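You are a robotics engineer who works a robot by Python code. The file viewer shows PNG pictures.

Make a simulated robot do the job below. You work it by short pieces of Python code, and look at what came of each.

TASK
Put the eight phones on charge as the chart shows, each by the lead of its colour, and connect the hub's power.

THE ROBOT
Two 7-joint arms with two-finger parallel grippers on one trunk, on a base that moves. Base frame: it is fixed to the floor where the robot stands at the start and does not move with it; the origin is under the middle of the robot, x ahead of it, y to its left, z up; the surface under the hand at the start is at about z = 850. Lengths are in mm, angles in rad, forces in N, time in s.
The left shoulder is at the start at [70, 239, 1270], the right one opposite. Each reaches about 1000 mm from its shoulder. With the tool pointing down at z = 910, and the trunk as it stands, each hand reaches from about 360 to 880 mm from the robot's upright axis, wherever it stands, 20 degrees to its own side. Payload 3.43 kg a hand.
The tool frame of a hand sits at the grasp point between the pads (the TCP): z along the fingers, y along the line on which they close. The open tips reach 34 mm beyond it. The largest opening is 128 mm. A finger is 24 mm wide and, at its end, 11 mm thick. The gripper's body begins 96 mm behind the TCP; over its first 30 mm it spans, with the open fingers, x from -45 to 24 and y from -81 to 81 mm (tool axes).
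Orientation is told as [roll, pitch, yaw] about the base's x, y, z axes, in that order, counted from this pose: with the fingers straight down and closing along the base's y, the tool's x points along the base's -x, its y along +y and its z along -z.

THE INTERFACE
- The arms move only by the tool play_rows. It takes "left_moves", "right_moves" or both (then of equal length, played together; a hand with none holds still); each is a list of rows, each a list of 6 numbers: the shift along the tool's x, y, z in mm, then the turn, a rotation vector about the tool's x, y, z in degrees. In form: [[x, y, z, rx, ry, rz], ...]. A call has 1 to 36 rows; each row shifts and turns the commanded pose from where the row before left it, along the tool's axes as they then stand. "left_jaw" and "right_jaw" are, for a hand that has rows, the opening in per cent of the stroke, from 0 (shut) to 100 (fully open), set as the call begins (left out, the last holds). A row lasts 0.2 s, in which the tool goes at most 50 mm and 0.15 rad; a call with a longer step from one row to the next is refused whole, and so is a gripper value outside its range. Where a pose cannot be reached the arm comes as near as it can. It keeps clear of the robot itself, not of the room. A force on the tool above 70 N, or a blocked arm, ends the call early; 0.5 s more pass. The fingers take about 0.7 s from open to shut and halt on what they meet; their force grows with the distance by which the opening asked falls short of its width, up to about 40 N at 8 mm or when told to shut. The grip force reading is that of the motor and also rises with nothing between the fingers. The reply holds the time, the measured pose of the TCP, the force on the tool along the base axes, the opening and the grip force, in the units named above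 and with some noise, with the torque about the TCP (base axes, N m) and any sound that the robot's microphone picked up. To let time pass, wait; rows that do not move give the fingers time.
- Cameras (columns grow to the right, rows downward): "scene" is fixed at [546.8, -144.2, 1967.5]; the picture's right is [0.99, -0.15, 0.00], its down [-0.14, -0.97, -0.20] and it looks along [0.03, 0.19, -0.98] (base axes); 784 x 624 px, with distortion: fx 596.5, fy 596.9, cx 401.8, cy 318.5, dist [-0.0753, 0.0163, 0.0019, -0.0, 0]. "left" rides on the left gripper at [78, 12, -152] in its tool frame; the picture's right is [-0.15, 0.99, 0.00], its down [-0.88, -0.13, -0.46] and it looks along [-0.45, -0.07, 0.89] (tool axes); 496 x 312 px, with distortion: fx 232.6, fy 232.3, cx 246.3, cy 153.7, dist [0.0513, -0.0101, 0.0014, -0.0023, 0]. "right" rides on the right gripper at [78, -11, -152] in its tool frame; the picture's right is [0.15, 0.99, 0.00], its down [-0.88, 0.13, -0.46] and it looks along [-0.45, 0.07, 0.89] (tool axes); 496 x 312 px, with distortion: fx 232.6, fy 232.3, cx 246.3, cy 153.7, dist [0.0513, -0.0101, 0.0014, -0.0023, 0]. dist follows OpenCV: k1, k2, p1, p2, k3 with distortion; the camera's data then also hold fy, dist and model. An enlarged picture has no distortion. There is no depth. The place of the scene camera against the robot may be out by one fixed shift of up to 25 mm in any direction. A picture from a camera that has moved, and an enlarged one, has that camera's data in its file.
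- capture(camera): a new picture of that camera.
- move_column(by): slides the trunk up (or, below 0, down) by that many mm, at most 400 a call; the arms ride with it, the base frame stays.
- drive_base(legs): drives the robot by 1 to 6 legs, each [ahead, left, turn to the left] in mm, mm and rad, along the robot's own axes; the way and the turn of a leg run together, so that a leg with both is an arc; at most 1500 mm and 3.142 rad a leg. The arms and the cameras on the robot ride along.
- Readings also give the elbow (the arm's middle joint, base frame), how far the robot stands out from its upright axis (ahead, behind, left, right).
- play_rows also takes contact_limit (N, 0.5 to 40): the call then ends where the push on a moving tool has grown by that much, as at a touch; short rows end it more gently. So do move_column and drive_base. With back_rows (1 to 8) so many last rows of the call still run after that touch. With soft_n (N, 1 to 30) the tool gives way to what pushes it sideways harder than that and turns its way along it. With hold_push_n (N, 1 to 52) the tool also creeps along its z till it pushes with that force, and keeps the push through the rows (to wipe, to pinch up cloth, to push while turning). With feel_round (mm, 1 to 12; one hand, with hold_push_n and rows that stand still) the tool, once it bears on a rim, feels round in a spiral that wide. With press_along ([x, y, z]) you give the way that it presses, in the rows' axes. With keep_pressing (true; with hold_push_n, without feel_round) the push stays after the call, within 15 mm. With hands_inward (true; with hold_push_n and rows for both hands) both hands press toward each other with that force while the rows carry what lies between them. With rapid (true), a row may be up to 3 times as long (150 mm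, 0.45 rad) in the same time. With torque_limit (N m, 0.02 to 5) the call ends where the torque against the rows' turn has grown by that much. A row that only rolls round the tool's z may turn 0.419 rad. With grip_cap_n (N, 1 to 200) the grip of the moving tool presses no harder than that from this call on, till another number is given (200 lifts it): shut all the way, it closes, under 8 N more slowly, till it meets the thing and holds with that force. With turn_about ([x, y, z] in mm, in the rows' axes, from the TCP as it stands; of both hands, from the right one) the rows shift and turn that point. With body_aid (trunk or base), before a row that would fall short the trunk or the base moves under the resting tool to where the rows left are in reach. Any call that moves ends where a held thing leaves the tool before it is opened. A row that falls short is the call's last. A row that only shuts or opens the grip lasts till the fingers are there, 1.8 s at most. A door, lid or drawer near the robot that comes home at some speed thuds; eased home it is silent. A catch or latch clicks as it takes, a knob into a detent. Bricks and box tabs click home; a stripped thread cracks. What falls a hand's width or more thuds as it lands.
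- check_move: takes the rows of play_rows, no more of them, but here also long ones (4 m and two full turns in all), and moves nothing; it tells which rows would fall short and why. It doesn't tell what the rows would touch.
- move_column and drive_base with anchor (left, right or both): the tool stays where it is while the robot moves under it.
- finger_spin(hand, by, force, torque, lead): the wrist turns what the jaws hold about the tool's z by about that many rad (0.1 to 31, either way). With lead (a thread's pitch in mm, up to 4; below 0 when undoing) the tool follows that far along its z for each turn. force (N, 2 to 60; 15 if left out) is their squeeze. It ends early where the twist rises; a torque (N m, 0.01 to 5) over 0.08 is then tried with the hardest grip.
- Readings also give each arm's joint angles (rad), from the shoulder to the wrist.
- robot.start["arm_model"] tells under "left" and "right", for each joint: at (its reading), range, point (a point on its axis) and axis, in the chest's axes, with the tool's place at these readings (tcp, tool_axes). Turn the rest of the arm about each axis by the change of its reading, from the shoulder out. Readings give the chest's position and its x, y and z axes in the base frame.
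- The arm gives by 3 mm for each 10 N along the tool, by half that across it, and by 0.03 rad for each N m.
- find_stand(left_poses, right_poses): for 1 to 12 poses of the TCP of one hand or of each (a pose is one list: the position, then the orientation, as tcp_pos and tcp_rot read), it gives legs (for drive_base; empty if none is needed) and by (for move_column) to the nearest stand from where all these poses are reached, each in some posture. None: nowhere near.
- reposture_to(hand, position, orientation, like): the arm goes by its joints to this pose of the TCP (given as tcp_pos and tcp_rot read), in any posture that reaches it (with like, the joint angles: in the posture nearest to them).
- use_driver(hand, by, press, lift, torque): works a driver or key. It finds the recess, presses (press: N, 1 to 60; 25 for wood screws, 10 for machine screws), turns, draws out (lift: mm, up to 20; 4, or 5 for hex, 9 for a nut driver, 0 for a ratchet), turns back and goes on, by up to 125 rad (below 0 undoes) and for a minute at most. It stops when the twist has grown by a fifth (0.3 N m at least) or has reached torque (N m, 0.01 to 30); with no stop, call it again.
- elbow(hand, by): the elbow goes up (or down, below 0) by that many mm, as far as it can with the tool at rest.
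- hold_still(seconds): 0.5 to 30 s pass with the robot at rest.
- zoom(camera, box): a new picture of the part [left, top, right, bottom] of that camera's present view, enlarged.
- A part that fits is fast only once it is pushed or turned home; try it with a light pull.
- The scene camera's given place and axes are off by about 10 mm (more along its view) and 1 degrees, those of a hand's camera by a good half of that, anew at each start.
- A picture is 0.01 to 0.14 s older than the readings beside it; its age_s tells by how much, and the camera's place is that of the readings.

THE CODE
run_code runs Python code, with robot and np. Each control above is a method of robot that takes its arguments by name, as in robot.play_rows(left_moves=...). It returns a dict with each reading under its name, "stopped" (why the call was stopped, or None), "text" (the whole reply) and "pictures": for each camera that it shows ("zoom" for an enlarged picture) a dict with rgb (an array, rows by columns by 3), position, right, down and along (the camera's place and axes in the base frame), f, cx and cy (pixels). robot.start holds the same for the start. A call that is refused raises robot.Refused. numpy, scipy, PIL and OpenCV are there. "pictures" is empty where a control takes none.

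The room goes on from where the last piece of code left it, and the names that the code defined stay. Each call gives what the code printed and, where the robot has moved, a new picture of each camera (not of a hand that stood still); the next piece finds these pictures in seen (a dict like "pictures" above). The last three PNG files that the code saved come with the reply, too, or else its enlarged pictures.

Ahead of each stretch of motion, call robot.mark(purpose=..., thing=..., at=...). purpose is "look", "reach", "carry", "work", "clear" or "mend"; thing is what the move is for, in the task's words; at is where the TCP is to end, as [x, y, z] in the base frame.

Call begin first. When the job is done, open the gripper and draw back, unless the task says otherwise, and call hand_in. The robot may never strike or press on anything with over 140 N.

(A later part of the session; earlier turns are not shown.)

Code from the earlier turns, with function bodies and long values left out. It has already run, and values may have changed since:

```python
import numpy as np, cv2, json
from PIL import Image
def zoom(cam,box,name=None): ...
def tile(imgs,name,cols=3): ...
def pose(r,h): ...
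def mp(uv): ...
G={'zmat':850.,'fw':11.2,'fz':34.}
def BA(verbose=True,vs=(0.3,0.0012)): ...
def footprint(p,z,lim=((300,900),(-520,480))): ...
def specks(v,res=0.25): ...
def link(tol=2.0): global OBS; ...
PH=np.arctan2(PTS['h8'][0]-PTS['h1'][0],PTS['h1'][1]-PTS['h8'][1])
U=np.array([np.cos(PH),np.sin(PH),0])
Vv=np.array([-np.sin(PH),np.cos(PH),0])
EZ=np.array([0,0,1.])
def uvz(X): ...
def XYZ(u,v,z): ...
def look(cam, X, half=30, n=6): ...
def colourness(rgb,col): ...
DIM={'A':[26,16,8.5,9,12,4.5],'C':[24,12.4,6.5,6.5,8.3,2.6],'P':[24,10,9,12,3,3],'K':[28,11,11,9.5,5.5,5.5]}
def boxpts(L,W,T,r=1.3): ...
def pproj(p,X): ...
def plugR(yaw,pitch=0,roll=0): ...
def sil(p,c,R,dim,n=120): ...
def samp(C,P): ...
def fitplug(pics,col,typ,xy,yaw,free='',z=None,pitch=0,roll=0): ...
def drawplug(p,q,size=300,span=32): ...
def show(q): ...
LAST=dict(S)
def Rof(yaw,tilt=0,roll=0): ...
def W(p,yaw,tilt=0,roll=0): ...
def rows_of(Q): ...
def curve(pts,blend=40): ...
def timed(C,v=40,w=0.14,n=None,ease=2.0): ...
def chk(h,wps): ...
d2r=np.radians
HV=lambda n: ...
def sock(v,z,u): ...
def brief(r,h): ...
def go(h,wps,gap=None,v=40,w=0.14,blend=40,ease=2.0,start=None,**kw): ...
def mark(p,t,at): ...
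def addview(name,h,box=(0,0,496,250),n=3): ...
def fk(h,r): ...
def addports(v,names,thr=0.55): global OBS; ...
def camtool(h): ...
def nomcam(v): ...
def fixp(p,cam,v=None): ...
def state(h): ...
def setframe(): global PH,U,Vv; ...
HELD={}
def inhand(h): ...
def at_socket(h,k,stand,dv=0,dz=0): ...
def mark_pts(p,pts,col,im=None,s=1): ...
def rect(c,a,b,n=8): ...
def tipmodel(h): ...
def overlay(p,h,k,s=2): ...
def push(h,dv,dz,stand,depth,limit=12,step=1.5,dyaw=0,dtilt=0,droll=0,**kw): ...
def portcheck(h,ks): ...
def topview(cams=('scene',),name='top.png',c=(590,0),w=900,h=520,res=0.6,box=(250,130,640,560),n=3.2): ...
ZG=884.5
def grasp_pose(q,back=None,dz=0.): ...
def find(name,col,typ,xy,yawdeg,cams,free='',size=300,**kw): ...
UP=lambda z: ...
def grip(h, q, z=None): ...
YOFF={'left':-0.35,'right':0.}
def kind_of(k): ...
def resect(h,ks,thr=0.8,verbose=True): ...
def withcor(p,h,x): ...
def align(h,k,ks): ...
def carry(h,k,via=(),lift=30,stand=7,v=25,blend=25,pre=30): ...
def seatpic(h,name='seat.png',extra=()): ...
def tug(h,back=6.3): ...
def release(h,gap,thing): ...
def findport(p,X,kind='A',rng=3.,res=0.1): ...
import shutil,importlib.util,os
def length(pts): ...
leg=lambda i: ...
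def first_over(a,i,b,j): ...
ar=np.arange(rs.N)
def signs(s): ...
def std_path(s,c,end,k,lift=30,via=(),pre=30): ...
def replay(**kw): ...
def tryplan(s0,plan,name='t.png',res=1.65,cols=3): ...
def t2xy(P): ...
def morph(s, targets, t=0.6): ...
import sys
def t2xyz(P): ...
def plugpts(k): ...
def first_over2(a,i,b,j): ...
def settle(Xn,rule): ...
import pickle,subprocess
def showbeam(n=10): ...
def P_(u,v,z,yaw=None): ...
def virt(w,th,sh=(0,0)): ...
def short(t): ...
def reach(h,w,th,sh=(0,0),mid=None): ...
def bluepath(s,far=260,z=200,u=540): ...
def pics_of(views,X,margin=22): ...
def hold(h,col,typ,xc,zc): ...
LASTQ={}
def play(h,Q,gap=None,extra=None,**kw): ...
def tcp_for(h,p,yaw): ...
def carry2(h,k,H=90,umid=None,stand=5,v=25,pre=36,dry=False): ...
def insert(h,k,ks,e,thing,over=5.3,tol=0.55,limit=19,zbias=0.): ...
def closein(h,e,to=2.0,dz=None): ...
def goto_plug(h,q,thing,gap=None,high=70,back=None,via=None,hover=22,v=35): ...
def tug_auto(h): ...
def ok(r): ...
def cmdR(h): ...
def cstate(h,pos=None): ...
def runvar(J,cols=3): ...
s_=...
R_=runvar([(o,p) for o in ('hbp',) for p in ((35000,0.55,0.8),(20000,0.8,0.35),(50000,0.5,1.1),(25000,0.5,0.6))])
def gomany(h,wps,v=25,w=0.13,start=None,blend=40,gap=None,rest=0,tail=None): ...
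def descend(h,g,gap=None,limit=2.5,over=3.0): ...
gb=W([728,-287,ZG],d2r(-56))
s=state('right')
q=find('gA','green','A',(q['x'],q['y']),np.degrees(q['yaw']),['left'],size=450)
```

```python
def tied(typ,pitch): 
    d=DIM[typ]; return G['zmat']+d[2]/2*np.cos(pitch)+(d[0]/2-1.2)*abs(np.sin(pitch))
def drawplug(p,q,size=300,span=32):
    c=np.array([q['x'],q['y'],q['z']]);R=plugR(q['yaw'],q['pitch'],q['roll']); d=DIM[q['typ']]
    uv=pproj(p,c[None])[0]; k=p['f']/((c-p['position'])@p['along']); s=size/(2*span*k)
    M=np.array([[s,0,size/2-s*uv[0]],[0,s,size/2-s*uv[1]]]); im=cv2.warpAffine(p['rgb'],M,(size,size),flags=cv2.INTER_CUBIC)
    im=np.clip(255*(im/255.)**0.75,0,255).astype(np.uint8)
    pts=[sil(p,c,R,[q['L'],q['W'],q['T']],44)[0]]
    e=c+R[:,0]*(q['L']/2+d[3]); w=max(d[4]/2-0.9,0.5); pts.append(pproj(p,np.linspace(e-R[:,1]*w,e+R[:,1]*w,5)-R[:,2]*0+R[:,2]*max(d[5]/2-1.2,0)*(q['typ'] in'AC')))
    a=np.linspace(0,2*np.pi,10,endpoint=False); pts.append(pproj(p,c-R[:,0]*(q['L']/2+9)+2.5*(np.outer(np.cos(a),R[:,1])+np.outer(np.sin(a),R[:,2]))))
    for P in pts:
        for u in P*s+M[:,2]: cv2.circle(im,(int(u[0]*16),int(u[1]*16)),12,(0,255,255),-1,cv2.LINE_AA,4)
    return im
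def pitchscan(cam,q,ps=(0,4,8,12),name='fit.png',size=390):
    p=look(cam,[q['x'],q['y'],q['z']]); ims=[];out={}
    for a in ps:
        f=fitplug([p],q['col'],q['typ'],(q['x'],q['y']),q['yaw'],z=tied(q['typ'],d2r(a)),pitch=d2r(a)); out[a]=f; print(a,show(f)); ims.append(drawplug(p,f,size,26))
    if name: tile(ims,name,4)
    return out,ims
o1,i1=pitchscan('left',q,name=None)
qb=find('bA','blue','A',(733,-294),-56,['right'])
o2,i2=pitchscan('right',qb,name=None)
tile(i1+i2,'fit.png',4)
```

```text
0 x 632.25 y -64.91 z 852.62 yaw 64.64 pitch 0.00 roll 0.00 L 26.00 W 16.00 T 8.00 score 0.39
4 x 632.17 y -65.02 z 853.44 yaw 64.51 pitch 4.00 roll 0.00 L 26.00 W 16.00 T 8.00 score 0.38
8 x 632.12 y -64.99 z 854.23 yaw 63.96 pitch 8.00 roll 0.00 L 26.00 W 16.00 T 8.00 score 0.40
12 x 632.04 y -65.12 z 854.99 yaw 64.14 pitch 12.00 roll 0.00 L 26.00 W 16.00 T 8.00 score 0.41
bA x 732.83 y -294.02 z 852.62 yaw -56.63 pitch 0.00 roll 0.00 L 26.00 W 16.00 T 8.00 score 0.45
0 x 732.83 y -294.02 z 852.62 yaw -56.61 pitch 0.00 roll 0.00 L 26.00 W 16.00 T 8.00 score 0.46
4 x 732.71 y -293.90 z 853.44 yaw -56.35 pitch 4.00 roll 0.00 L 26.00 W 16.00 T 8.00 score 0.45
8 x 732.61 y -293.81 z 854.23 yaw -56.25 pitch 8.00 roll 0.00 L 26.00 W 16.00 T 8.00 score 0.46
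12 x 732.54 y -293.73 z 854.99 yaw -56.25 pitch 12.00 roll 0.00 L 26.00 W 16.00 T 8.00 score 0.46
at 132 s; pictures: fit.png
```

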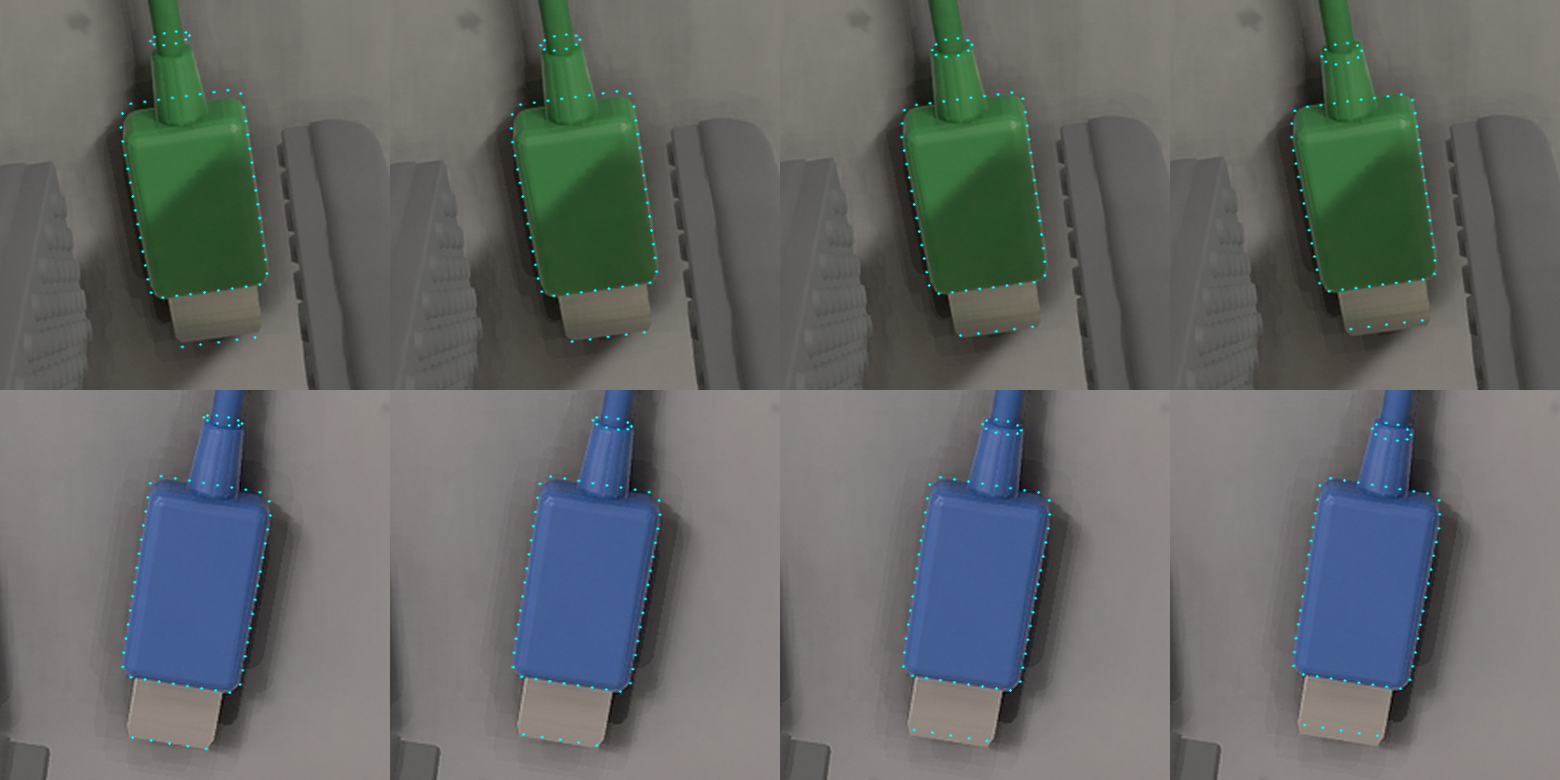

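```python
def hold(h,q):
    t,R=pose(LAST,h); s=state(h); d=DIM[q['typ']]
    c=R.T@(np.array([q['x'],q['y'],q['z']])-t); c[1]=YOFF[h]
    a=s[4]+q['pitch']; ax=np.array([-np.cos(a),0,np.sin(a)])
    HELD[h]=dict(col=q['col'],typ=q['typ'],c=c,tilt=a,ax=ax,ref=inhand(h),tip=c+ax*(d[0]/2+d[3]),z0=t[2])
def tipmodel(h):
    H=HELD[h]; t,R=pose(LAST,h); d=DIM[H['typ']]; c=t+R@H['tip']; ax=R@H['ax']; up=np.cross(ax,R[:,1])
    top=rect(c-ax*d[3]/2+up*(d[5]/2-0.5 if H['typ'] in'AC' else 0),ax*d[3]/2,R[:,1]*d[4]/2,5)
    return c,top
def grip(h,q):
    p=look(h,[q['x'],q['y'],q['z']]); q2=fitplug([p],q['col'],q['typ'],(q['x'],q['y']),q['yaw'],z=q['z'],pitch=q['pitch'],roll=q['roll'])
    t,R=pose(LAST,h); c=R.T@(np.array([q2['x'],q2['y'],q2['z']])-t); print('before grip',show(q2),'in tool',c)
    hold(h,q2); play(h,[[0]*6],gap=0); HELD[h]['ref']=inhand(h)
    im=cv2.resize(HELD[h]['ref']['rgb'],None,fx=1.5,fy=1.5); im=np.clip(255*(im/255.)**0.75,0,255).astype(np.uint8); mark_pts(HELD[h]['ref'],tipmodel(h)[1],(0,255,255),im,1.5)
    tile([drawplug(p,q2,468,28),im],'fit.png',2)
def final(h,k,stand=6,pre=24):
    # slow straight run-in, as in the push
    return np.array([at_socket(h,k,x) for x in np.linspace(pre,stand,5)[1:]])
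def carry3(h,k,via,lift=35,stand=6,v=25,pre=24):
    s=cstate(h); wps=[s+UP(lift)]+list(via)+[at_socket(h,k,pre+16),at_socket(h,k,pre)]
    return gomany(h,wps,v=v,start=LASTQ[h],blend=[25]+[60]*len(via)+[18],tail=final(h,k,stand,pre))
def PW(h,u,v,z,yaw=None): return tcp_for(h,XYZ(u,v,z),PH if yaw is None else d2r(yaw))
q=o1[8]
descend('left',grasp_pose(q,back=1.8))
grip('left',q)
```

```text
t 134.3 stop stopped in row 11 (left hand): the force on the tool changed by as much as was asked; the commanded pose now lies on the row's line, as far along as the tool got | pos [632.7, -65.4, 883.7] rot [0.0, 0.003, 1.118] F [-0.4, -0.9, 1.0] M [0.0, 0.0, -0.01] gap 25.7 grip 0.1 | left joints allow a turn about the tool's z of: [5.236, -1.047] / stopped in row 11 (left hand): the force on the tool changed by as much as was asked; the commanded pose now lies on the row's line, as far along as the tool got
   err [1.37 1.21 1.9 ] [ 0.09 -0.17  0.  ]
before grip x 632.05 y -64.21 z 854.23 yaw 62.65 pitch 8.00 roll 0.00 L 26.00 W 16.00 T 8.00 score 0.34 in tool [-0.87  1.1  29.47]
t 135.5 stop None | pos [632.6, -65.0, 883.7] rot [0.002, 0.003, 1.118] F [-0.1, 0.1, 0.1] M [0.03, -0.01, -0.01] gap 14.8 grip 40.0 | left joints allow a turn about the tool's z of: [5.236, -1.047] / left_mean force: [0.19, -0.59, 0.49]
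at 136 s; pictures: scene, left, fit.png
```

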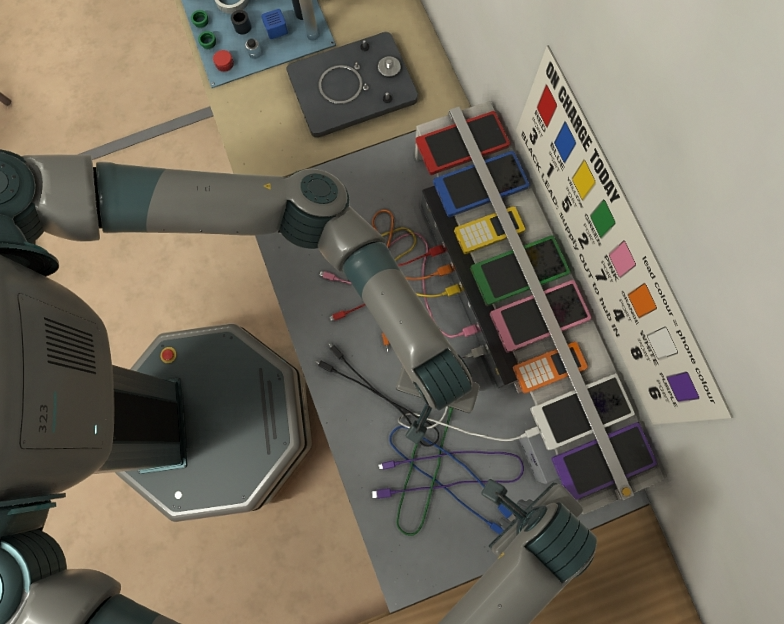

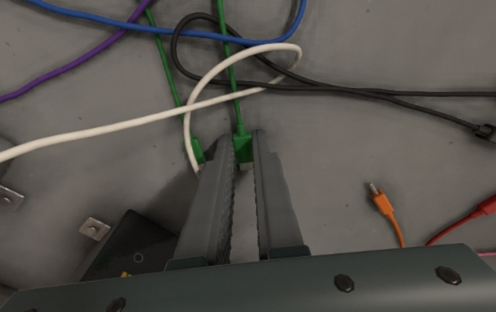

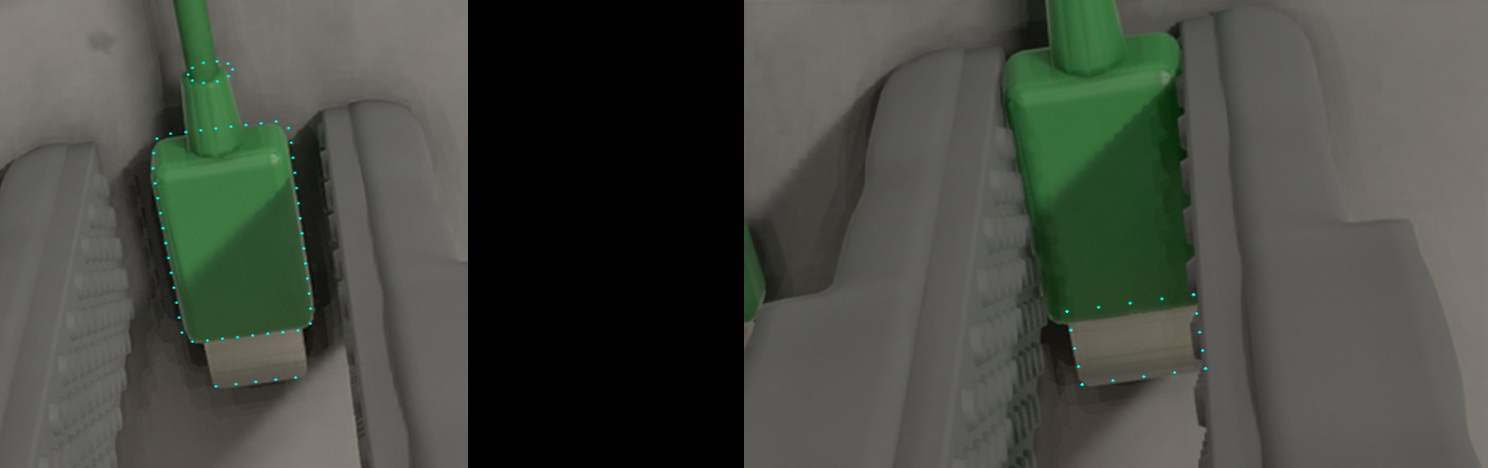

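```python
def touchfix(h):
    H=HELD[h]; dz=884.4-H['z0']; d=np.array([-0.43*dz,0,dz]); H['c']=H['c']+d; H['tip']=H['tip']+d; print('touch fix',dz)
touchfix('left')
mark('carry','green lead to hub port 2',at_socket('left','h2',-9))
r=carry3('left','h2',[PW('left',605,-110,62,55),PW('left',615,70,78,20)],lift=28,v=22)
e=align('left','h2',['h1','h6','IN'])
```

```text
touch fix 0.6999999999999318
t 140.6 stop None | pos [648.7, 241.5, 922.0] rot [0.002, -0.133, 0.223] F [0.1, -0.4, -0.1] M [-0.04, -0.03, 0.01] gap 14.5 grip 40.1 | left joints allow a turn about the tool's z of: [4.189, -1.92]
   err [-1.61  2.19  1.77] [-0.27 -0.21  0.11]
resect ['h1', 'h6'] shift [-0.39 -0.49 -0.73] rot [-0.03  0.02  0.12] res 0.3468466665233824
tip-socket [-7.58  1.98  0.93] raw [-7.18  2.43  1.67] lift 38.299999999999955 yaw,tilt,roll err [-0.27 -0.21  0.11]
at 141 s; pictures: scene, left, align.png
```

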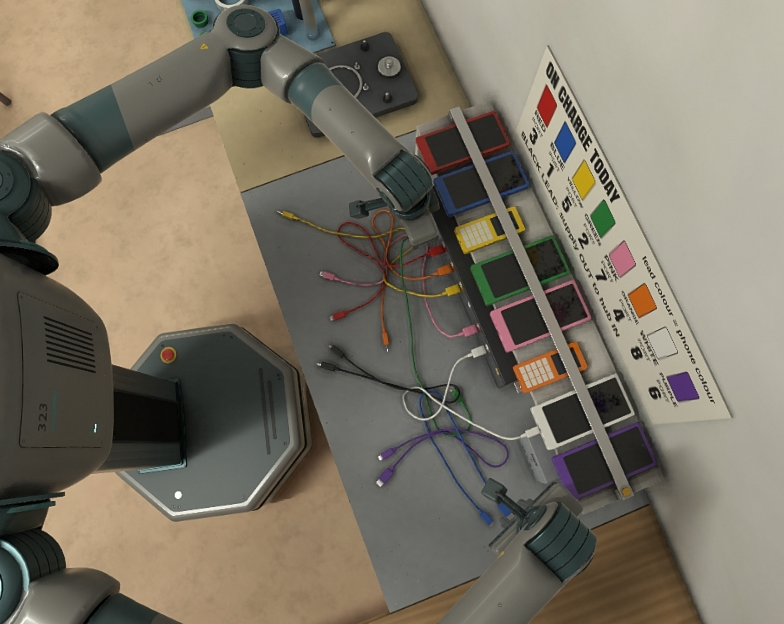

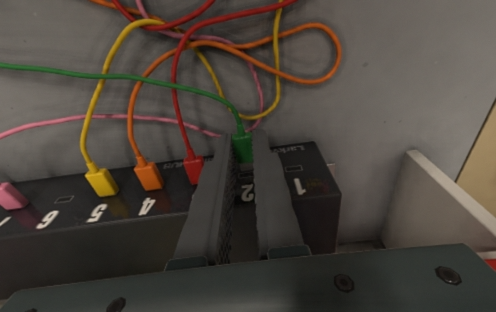

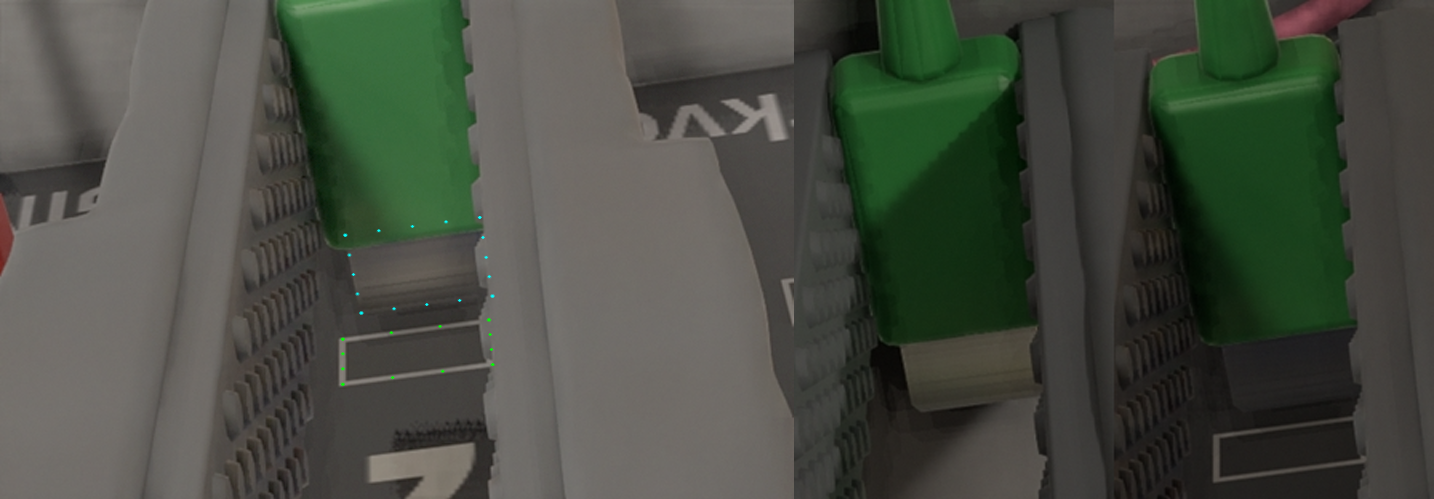

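```python
def tug(h,back=6.3):
    s=state(h); k=back/6.3
    Q=np.array([s-W(U*k*x,0) for x in (0,2.2,4.2,5.5,6.3,6.3,6.3)])
    r=play(h,Q); F=uvz(np.array(r.get(h+'_mean force',r[h+'_force']))); print('   moved',uvz(state(h)[:3]-s[:3]),'pull',F); return F[0]
def closein(h,e,to=2.0,dz=None,gain=0.8):
    s=state(h); dz=-e[2] if dz is None else dz
    c=W(gain*(-e[1]*Vv+dz*EZ),0); a=W((-e[0]-to)*U,0)
    return play(h,np.array([s,s+0.7*c+0.3*a,s+c+0.65*a,s+c+a]))
r=insert('left','h2',['h1','h6','IN'],e,'green lead into hub port 2',over=6)
if ok(r): tug_auto('left')
```

```text
t 141.8 stop None | pos [654.0, 239.9, 920.7] rot [0.002, -0.133, 0.223] F [0.6, -0.5, 0.7] M [-0.01, 0.0, 0.0] gap 14.5 grip 40.3 | left joints allow a turn about the tool's z of: [4.189, -1.92]
   err [-0.21 -1.25 -0.56] [0. 0. 0.]
resect ['h1', 'h6'] shift [ 0.07  0.8  -0.22] rot [-0.03  0.    0.12] res 0.24801279605649254
tip-socket [-2.32  0.51  0.15] raw [-2.38 -0.33  0.37] lift 37.0 yaw,tilt,roll err [-0.27 -0.21  0.11]
t 145.0 stop None | pos [667.0, 241.8, 919.5] rot [0.003, -0.116, 0.223] F [-12.4, -2.0, -0.6] M [-0.08, 0.33, 0.11] gap 14.5 grip 40.0 | left joints allow a turn about the tool's z of: [4.189, -1.92] / heard: snap
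   err [-3.98 -1.51 -1.05] [ 0.   -0.97  0.06]
   moved [13.09 -1.08 -1.2 ] F [-12.53   0.85  -0.6 ]
t 146.3 stop None | pos [666.5, 241.8, 919.2] rot [0.003, -0.132, 0.224] F [2.7, 0.5, -2.6] M [0.01, 0.02, 0.04] gap 14.5 grip 40.2 | left joints allow a turn about the tool's z of: [4.189, -1.92] / left_mean force: [2.19, 0.63, -2.25]
   err [ 6.94  1.72 -0.3 ] [0.06 0.92 0.  ]
   moved [-0.49  0.11 -0.3 ] pull [ 2.28  0.12 -2.25]
at 146 s; pictures: scene, left, align.png, seat.png
```

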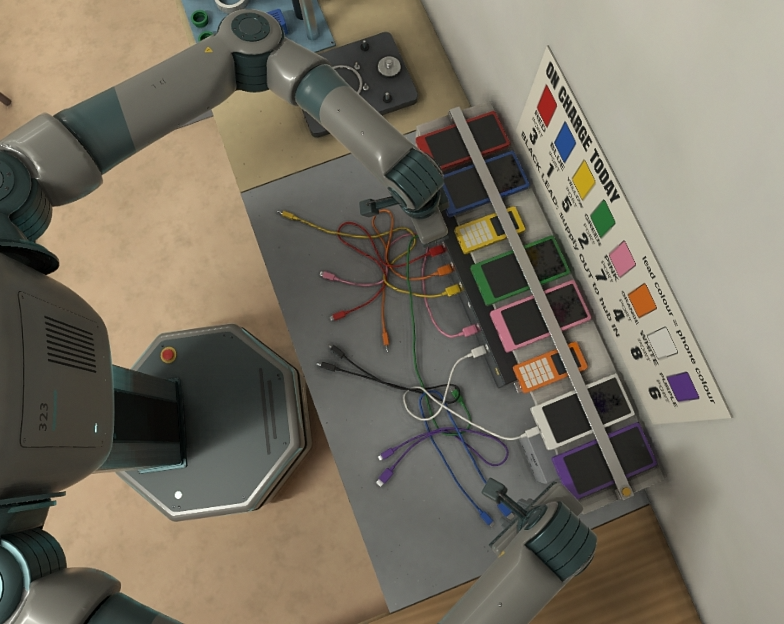

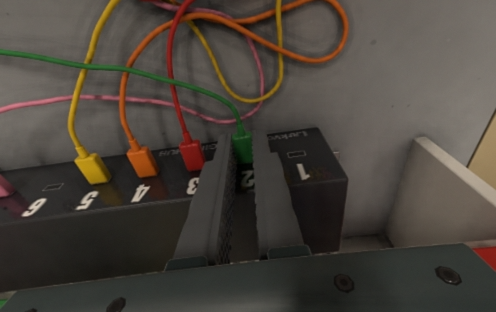

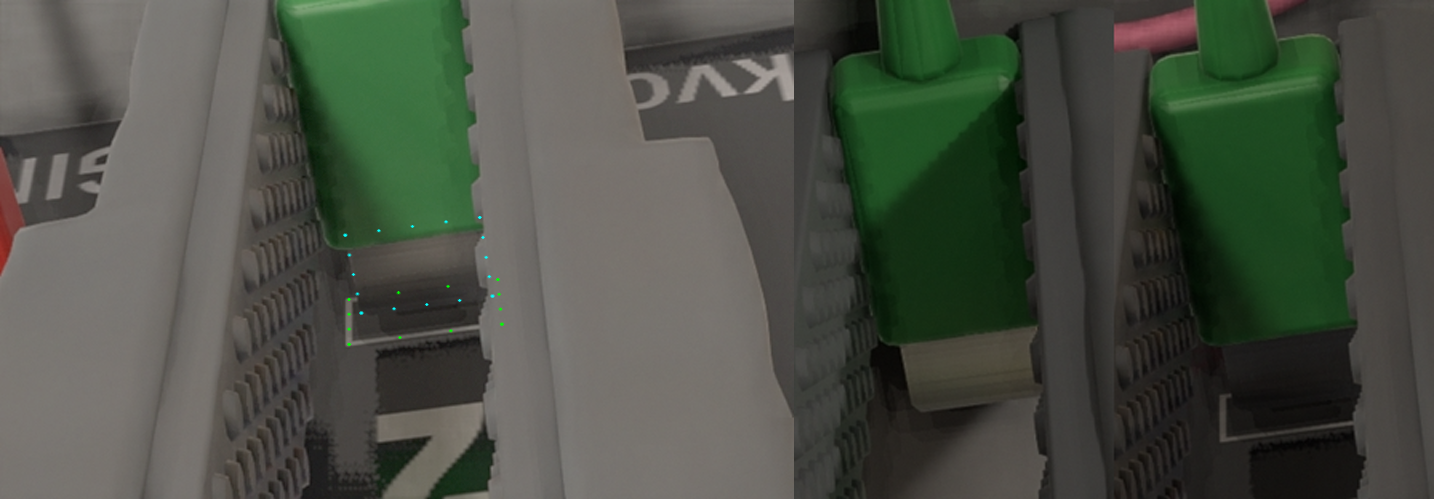

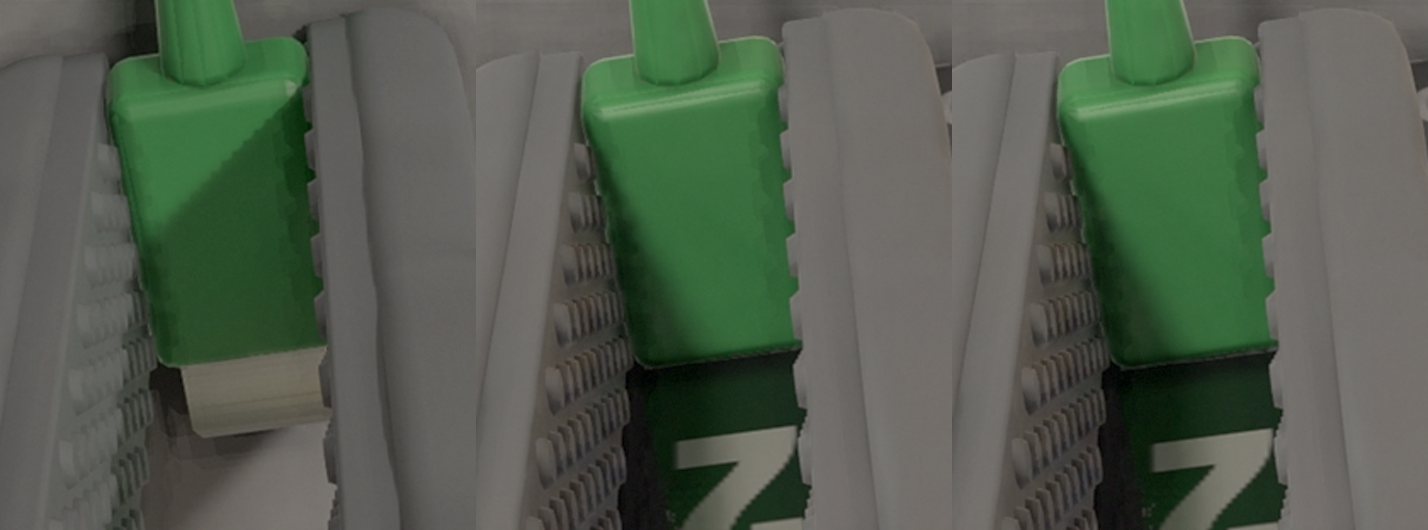

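```python
topview()
p=look('scene',[620,-130,855],half=110); Image.fromarray(cv2.resize(p['rgb'],None,fx=1.6,fy=1.6,interpolation=cv2.INTER_CUBIC)).save('t.png')
p=zoom('scene',[100,0,480,200]); Image.fromarray(p['rgb']).save('t2.png')
```

```text
at 146 s; pictures: top.png, t.png, t2.png
```

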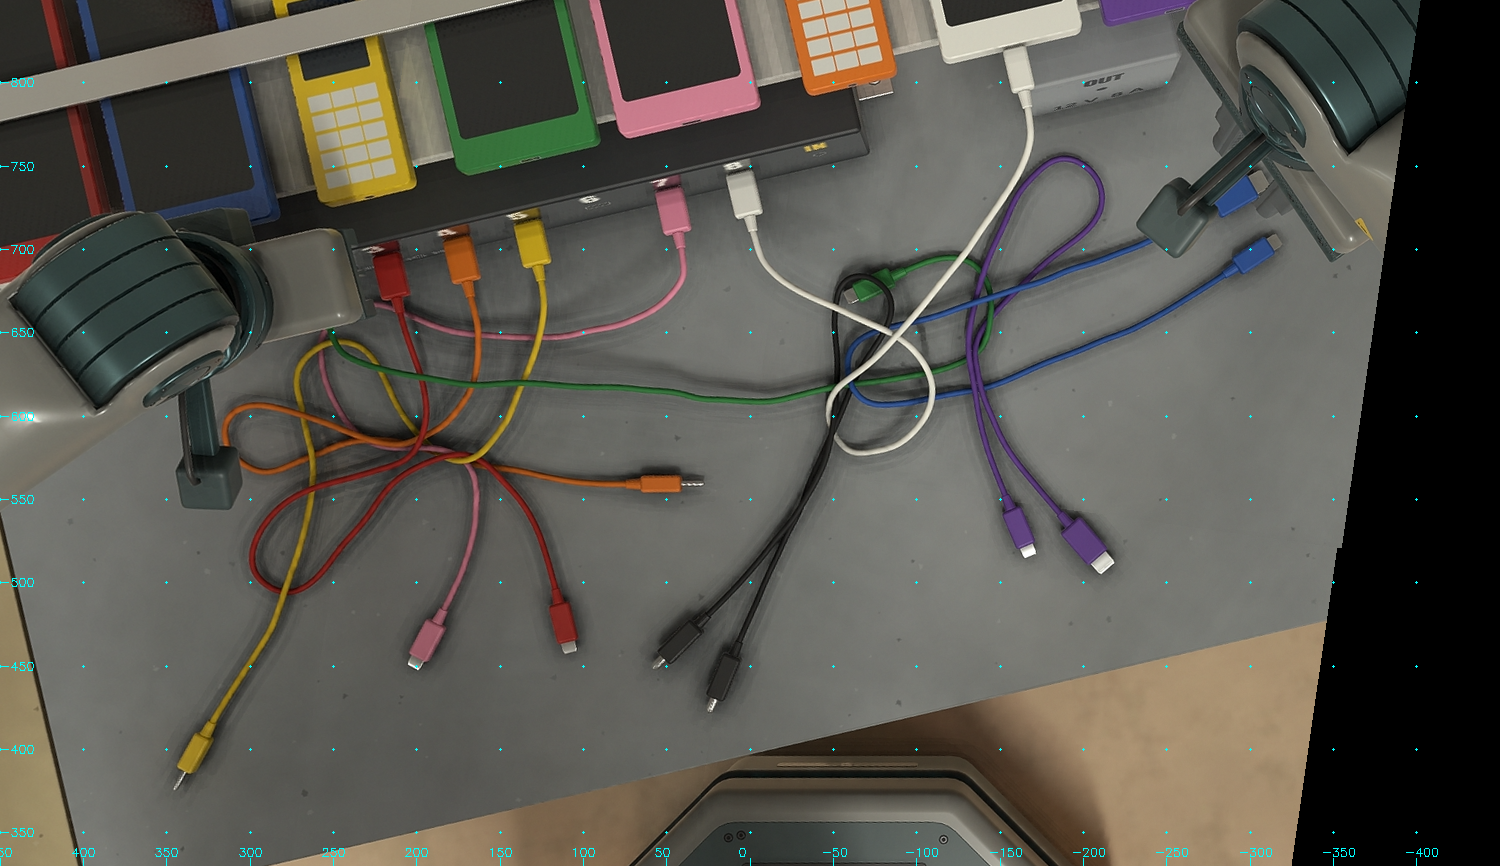

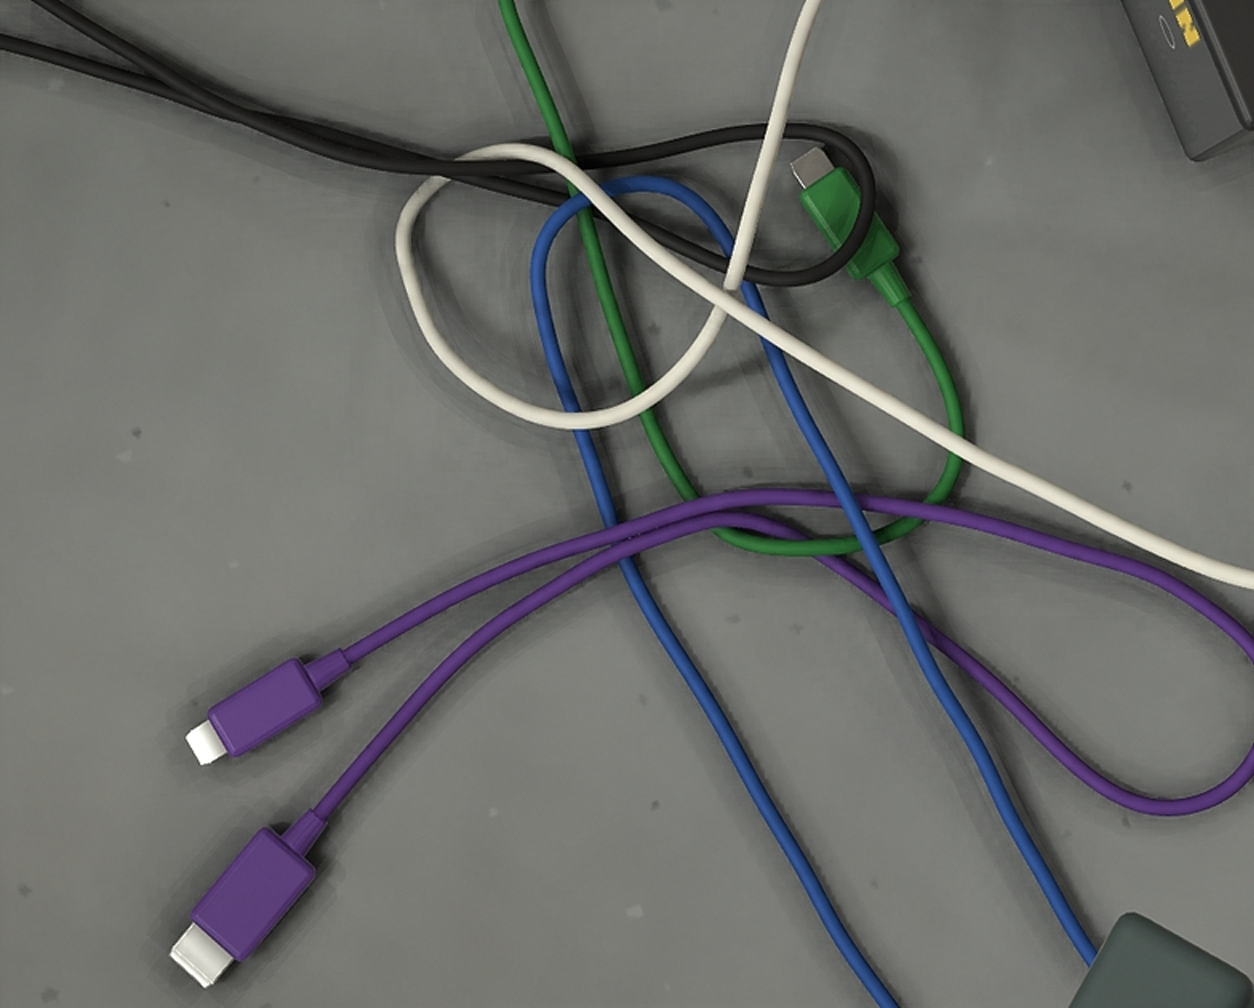

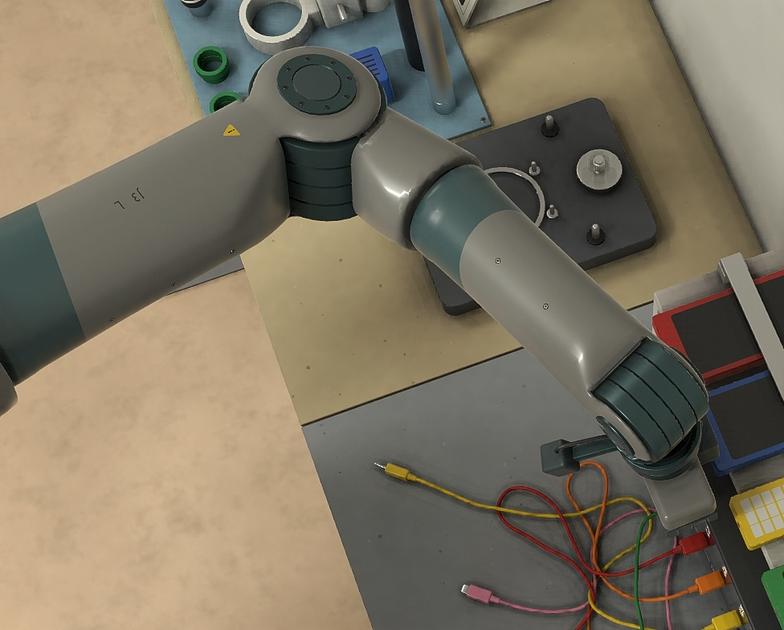

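```python
import ropesim as rs, ropeplan as rp
def trace(c,pts,a=None,b=None):
    P=t2xyz(pts)
    if a: P=np.vstack([plugpts(a),P])
    if b: P=np.vstack([P,plugpts(b)[::-1]])
    Q,L=rs.resample(P); print(c,round(L)); return Q
Xn=np.zeros((9,rs.N,3)); I=rs.NAMES.index
Xn[I('white')]=trace('white',[(765,265,32),(800,295,22),(850,315,16),(895,335,14),(925,365,10),(932,400,7),(912,440,3),(870,453,2),(840,443,2),(828,415,4),(838,390,14),(870,362,26),(900,332,36),(950,270,62),(1000,205,100),(1025,160,122)],'h8','white')
Xn[I('black')]=trace('black',[(667,654,4),(684,640,4),(712,612,4),(790,522,2),(820,470,3),(835,425,6),(838,380,2),(835,320,2),(842,283,4),(862,275,8),(885,290,11),(892,315,8),(880,345,5),(853,388,2),(839,430,6),(816,490,3),(780,556,2),(740,640,4),(724,672,4),(716,692,4)])
Xn[I('green')]=trace('green',[(345,350,30),(400,374,26),(500,384,22),(600,388,10),(700,397,2),(770,400,2),(840,386,6),(920,372,2),(970,358,2),(990,325,6),(985,280,3),(955,258,2),(910,270,3),(873,286,4),(855,294,4)],'h2')
Xn[I('blue')]=trace('blue',[(1255,186,4),(1237,197,4),(1205,217,4),(1150,243,2),(1070,270,3),(1000,296,9),(930,316,3),(890,328,2),(858,345,3),(848,372,9),(860,398,6),(890,405,2),(930,400,2),(990,387,2),(1060,357,2),(1140,325,2),(1222,275,3),(1253,256,4),(1270,246,4)])
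Xn[I('purple')]=trace('purple',[(1099,558,4),(1085,541,4),(1058,510,4),(1012,455,2),(983,395,5),(977,355,6),(992,315,2),(1030,275,2),(1085,235,2),(1102,200,2),(1090,168,2),(1060,158,2),(1028,175,2),(995,235,3),(975,295,6),(968,350,7),(975,410,5),(1005,495,3),(1018,527,4),(1026,546,4)])
Xn[I('orange')]=trace('orange',[(478,335,34),(472,385,20),(440,425,10),(400,441,7),(340,425,7),(280,406,3),(238,412,2),(224,440,2),(240,465,2),(275,469,2),(340,450,2),(400,443,2),(470,460,2),(550,478,2),(625,484,4),(660,484,5),(680,484,5)],'h4')
Xn[I('red')]=trace('red',[(410,345,36),(425,395,26),(422,440,16),(395,466,8),(340,481,4),(290,500,6),(255,545,2),(262,582,2),(295,592,2),(335,560,2),(380,495,2),(420,463,6),(460,454,10),(500,478,6),(535,530,2),(555,590,3),(563,622,4),(568,641,4)],'h3')
Xn[I('pink')]=trace('pink',[(680,280,34),(650,318,18),(580,335,4),(500,337,2),(430,320,2),(370,305,2),(330,318,2),(321,360,2),(335,405,2),(370,440,2),(420,449,4),(460,456,6),(476,500,3),(468,555,2),(445,608,3),(428,640,4),(419,658,4)],'h7')
Xn[I('yellow')]=trace('yellow',[(542,320,34),(527,390,20),(500,440,16),(470,461,12),(445,455,2),(410,425,2),(380,370,2),(350,343,5),(315,350,5),(297,385,5),(310,440,6),(310,495,2),(295,560,4),(270,625,2),(215,718,4),(195,749,5),(184,766,5)],'h5')
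for a,i,b,j in rs.crossings(Xn):
    if a>=4 and not(a==b and j-i<3): print(rs.NAMES[a],round(i,1),rs.NAMES[b],round(j,1),Xn[a,int(i),:2].round(),round(np.interp(i,ar,Xn[a,:,2])-np.interp(j,ar,Xn[b,:,2]),1))
```

```text
white 562
black 559
green 567
blue 565
purple 570
orange 563
red 561
pink 564
yellow 566
white 15.0 white 36.2 [651. -82.] -21.3
white 10.7 black 24.7 [665. -45.] 15.2
white 14.1 black 32.4 [651. -82.] 8.2
white 27.7 black 17.2 [584. -54.] -3.6
white 27.3 black 39.8 [584. -54.] -4.0
white 30.6 black 19.7 [609. -50.] 9.6
white 32.8 black 35.4 [622. -61.] 20.3
white 17.6 green 40.2 [ 632. -104.] 7.8
white 31.4 green 35.2 [616. -55.] 10.8
white 43.5 green 49.6 [ 689. -129.] 71.1
white 13.9 blue 24.3 [655. -73.] 12.8
white 19.4 blue 34.3 [ 614. -110.] 5.0
white 31.9 blue 28.6 [616. -55.] 10.5
white 38.1 blue 22.1 [ 658. -102.] 40.5
white 46.9 purple 37.4 [ 705. -143.] 93.5
white 51.9 purple 33.6 [ 735. -164.] 124.4
black 20.1 green 34.8 [617. -53.] -3.4
black 29.1 green 55.5 [680. -77.] 6.6
black 36.2 green 35.8 [621. -64.] -3.8
black 32.2 blue 24.0 [654. -85.] 4.6
black 36.5 blue 29.1 [621. -64.] -5.8
green 35.6 blue 28.8 [618. -55.] -2.5
green 46.9 blue 17.5 [ 661. -145.] -3.9
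green 42.9 purple 45.2 [ 630. -124.] -5.0
green 43.7 purple 14.9 [ 635. -132.] -2.3
green 46.0 purple 17.2 [ 651. -143.] 3.9
green 48.6 purple 40.0 [ 680. -142.] -2.3
blue 16.4 purple 18.8 [ 674. -159.] 7.3
blue 18.7 purple 41.9 [ 668. -140.] 1.0
blue 36.8 purple 47.2 [ 613. -125.] -3.7
blue 37.4 purple 12.5 [ 615. -135.] -3.3
at 146 s; pictures: none, as the robot has not moved
```

```python
def keep(Xn):
    Z0=Xn.copy()
    return settle(Xn,lambda a,i,b,j: np.interp(i,ar,Z0[a,:,2])>np.interp(j,ar,Z0[b,:,2]))
def mksim(Xn,fixed_,**kw):
    s=rs.Sim(keep(Xn),**dict(dict(EI=35000,mu=0.6,mp=3,muc=0.8),**kw)); s.L[:]=562/57
    for c,e,k in fixed_: s.put(c,e,rs.sk(k)[:3],rs.PH)
    s.run(0.4); return s
DONE=[('orange',0,'h4'),('white',0,'h8'),('white',1,'white'),('pink',0,'h7'),('red',0,'h3'),('yellow',0,'h5'),('green',0,'h2')]
SIM=mksim(Xn,DONE)
var2=r'''
import pickle,numpy as np,copy
import ropesim as rs, ropeplan as rp
from multiprocessing import Pool
S0=rs.Sim.__new__(rs.Sim); S0.__dict__=pickle.load(open('s0.pkl','rb'))
def job(a):
    name,steps,par=a; s=copy.deepcopy(S0); s.EI,s.mu,s.muc=par; txt=[];ims=[]
    for c,end,k,path in steps:
        if isinstance(path,dict): r=rp.do(s,c,end,k,**path)
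        else:
            p,yaw,_=s.pose(c,end); P=[np.r_[p+[0,0,35],np.nan]] if (c,end) not in s.fix else []
            P+=[np.r_[u*rs.U+v*rs.Vv+z*rs.EZ,np.radians(y)] for u,v,z,y in path]
            if k: P+=[rs.sk(k,45),rs.sk(k,12),rs.sk(k)]
            r=rp.do(s,c,end,k or 'h1',path=P)
        txt.append(rp.fmt(r)); ims.append(s.draw(1.65,name+str(par)))
    txt.append(str([(c,e,s.status(c,e)[3]) for c in rs.NAMES for e in (0,1) if (c,e) not in s.fix and s.status(c,e)[3]]))
    return (name,par),txt,ims
if __name__=='__main__':
    J=pickle.load(open('jobs.pkl','rb')); pickle.dump(Pool(2).map(job,J,chunksize=1),open('var.pkl','wb'))
'''
open('var2.py','w').write(var2)
def runvar2(J,cols=3,name='t.png'):
    pickle.dump(SIM.__dict__,open('s0.pkl','wb')); pickle.dump(J,open('jobs.pkl','wb'))
    r_=subprocess.run([sys.executable,'var2.py'],capture_output=True,text=True,env=dict(os.environ,OMP_NUM_THREADS='1',OPENBLAS_NUM_THREADS='1')); print(r_.stderr[-800:])
    R_=pickle.load(open('var.pkl','rb'))
    for a,txt,ims in R_: print(a); print('   '+'\n   '.join(txt))
    tile([im for a,t,ims in R_ for im in ims],name,cols); return R_
left=[('blue',0,None,[(560,-330,90,-10),(550,-50,100,40),(560,420,110,40)]),('blue',0,'h1',[(650,200,90,13)]),('purple',0,'h6',dict(H=70,umid=520))]
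right=[('blue',0,None,[(600,-560,80,-75),(490,-830,150,-90)]),('blue',0,'h1',[(470,-600,250,-40),(480,-250,200,10),(560,60,130,13)]),('purple',0,'h6',dict(H=70,umid=520))]
pars=[(35000,0.6,0.8),(25000,0.6,0.5),(45000,0.6,1.1)]
R_=runvar2([(n,st,p) for n,st in(('L',left),('R',right)) for p in pars])
```

```text
('L', (35000, 0.6, 0.8))
   blueA->h1 at [ 731. -293.    4.] yaw -61 pit 0 cov [] block [] T 104/28
   blueA->h1 at [451. 535. 110.] yaw 40 pit -0 cov [] block [] T 28/16
   purpleA->h6 at [ 527. -200.    4.] yaw -139 pit 0 cov [] block [] T 28/15
   [('orange', 1, ['blue']), ('green', 1, ['purple', 'white']), ('blue', 1, ['orange'])]
('L', (25000, 0.6, 0.5))
   blueA->h1 at [ 731. -293.    4.] yaw -61 pit 0 cov [] block [] T 78/24
   blueA->h1 at [451. 535. 110.] yaw 40 pit -0 cov [] block [] T 24/18
   purpleA->h6 at [ 527. -200.    4.] yaw -139 pit 0 cov [] block [] T 26/18
   [('orange', 1, ['blue']), ('green', 1, ['purple', 'white']), ('blue', 1, ['orange'])]
('L', (45000, 0.6, 1.1))
   blueA->h1 at [ 731. -293.    4.] yaw -61 pit 0 cov [] block [] T 113/30
   blueA->h1 at [451. 535. 110.] yaw 40 pit -0 cov [] block [] T 30/18
   purpleA->h6 at [ 535. -194.    4.] yaw -126 pit 0 cov [] block [] T 34/20
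   [('orange', 1, ['blue']), ('green', 1, ['white']), ('blue', 1, ['orange'])]
('R', (35000, 0.6, 0.8))
   blueA->h1 at [ 731. -293.    4.] yaw -61 pit 0 cov [] block [] T 119/55
   blueA->h1 at [ 664. -698.  150.] yaw -90 pit 0 cov [] block [] T 57/17
   purpleA->h6 at [ 521. -202.    4.] yaw -160 pit 0 cov [] block [] T 49/17
   [('orange', 1, ['blue']), ('black', 1, ['black', 'white']), ('green', 1, ['purple']), ('blue', 1, ['black', 'green']), ('purple', 1, ['blue'])]
('R', (25000, 0.6, 0.5))
   blueA->h1 at [ 731. -293.    4.] yaw -61 pit 0 cov [] block [] T 114/42
   blueA->h1 at [ 664. -698.  150.] yaw -90 pit 0 cov [] block [] T 42/18
   purpleA->h6 at [ 522. -206.    4.] yaw -129 pit 0 cov [] block [] T 61/25
   [('orange', 1, ['blue']), ('black', 1, ['black']), ('green', 1, ['white']), ('blue', 1, ['black', 'green', 'purple'])]
('R', (45000, 0.6, 1.1))
   blueA->h1 at [ 731. -293.    4.] yaw -61 pit 0 cov [] block [] T 147/62
   blueA->h1 at [ 664. -698.  150.] yaw -90 pit 0 cov [] block [] T 65/16
   purpleA->h6 at [ 589. -120.    5.] yaw 70 pit 4 cov ['blue', 'white'] block [] T 93/30
   [('black', 1, ['black', 'purple', 'white']), ('green', 1, ['black', 'purple', 'white']), ('blue', 1, ['green', 'purple']), ('purple', 1, ['black', 'blue'])]
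at 146 s; pictures: t.png
```

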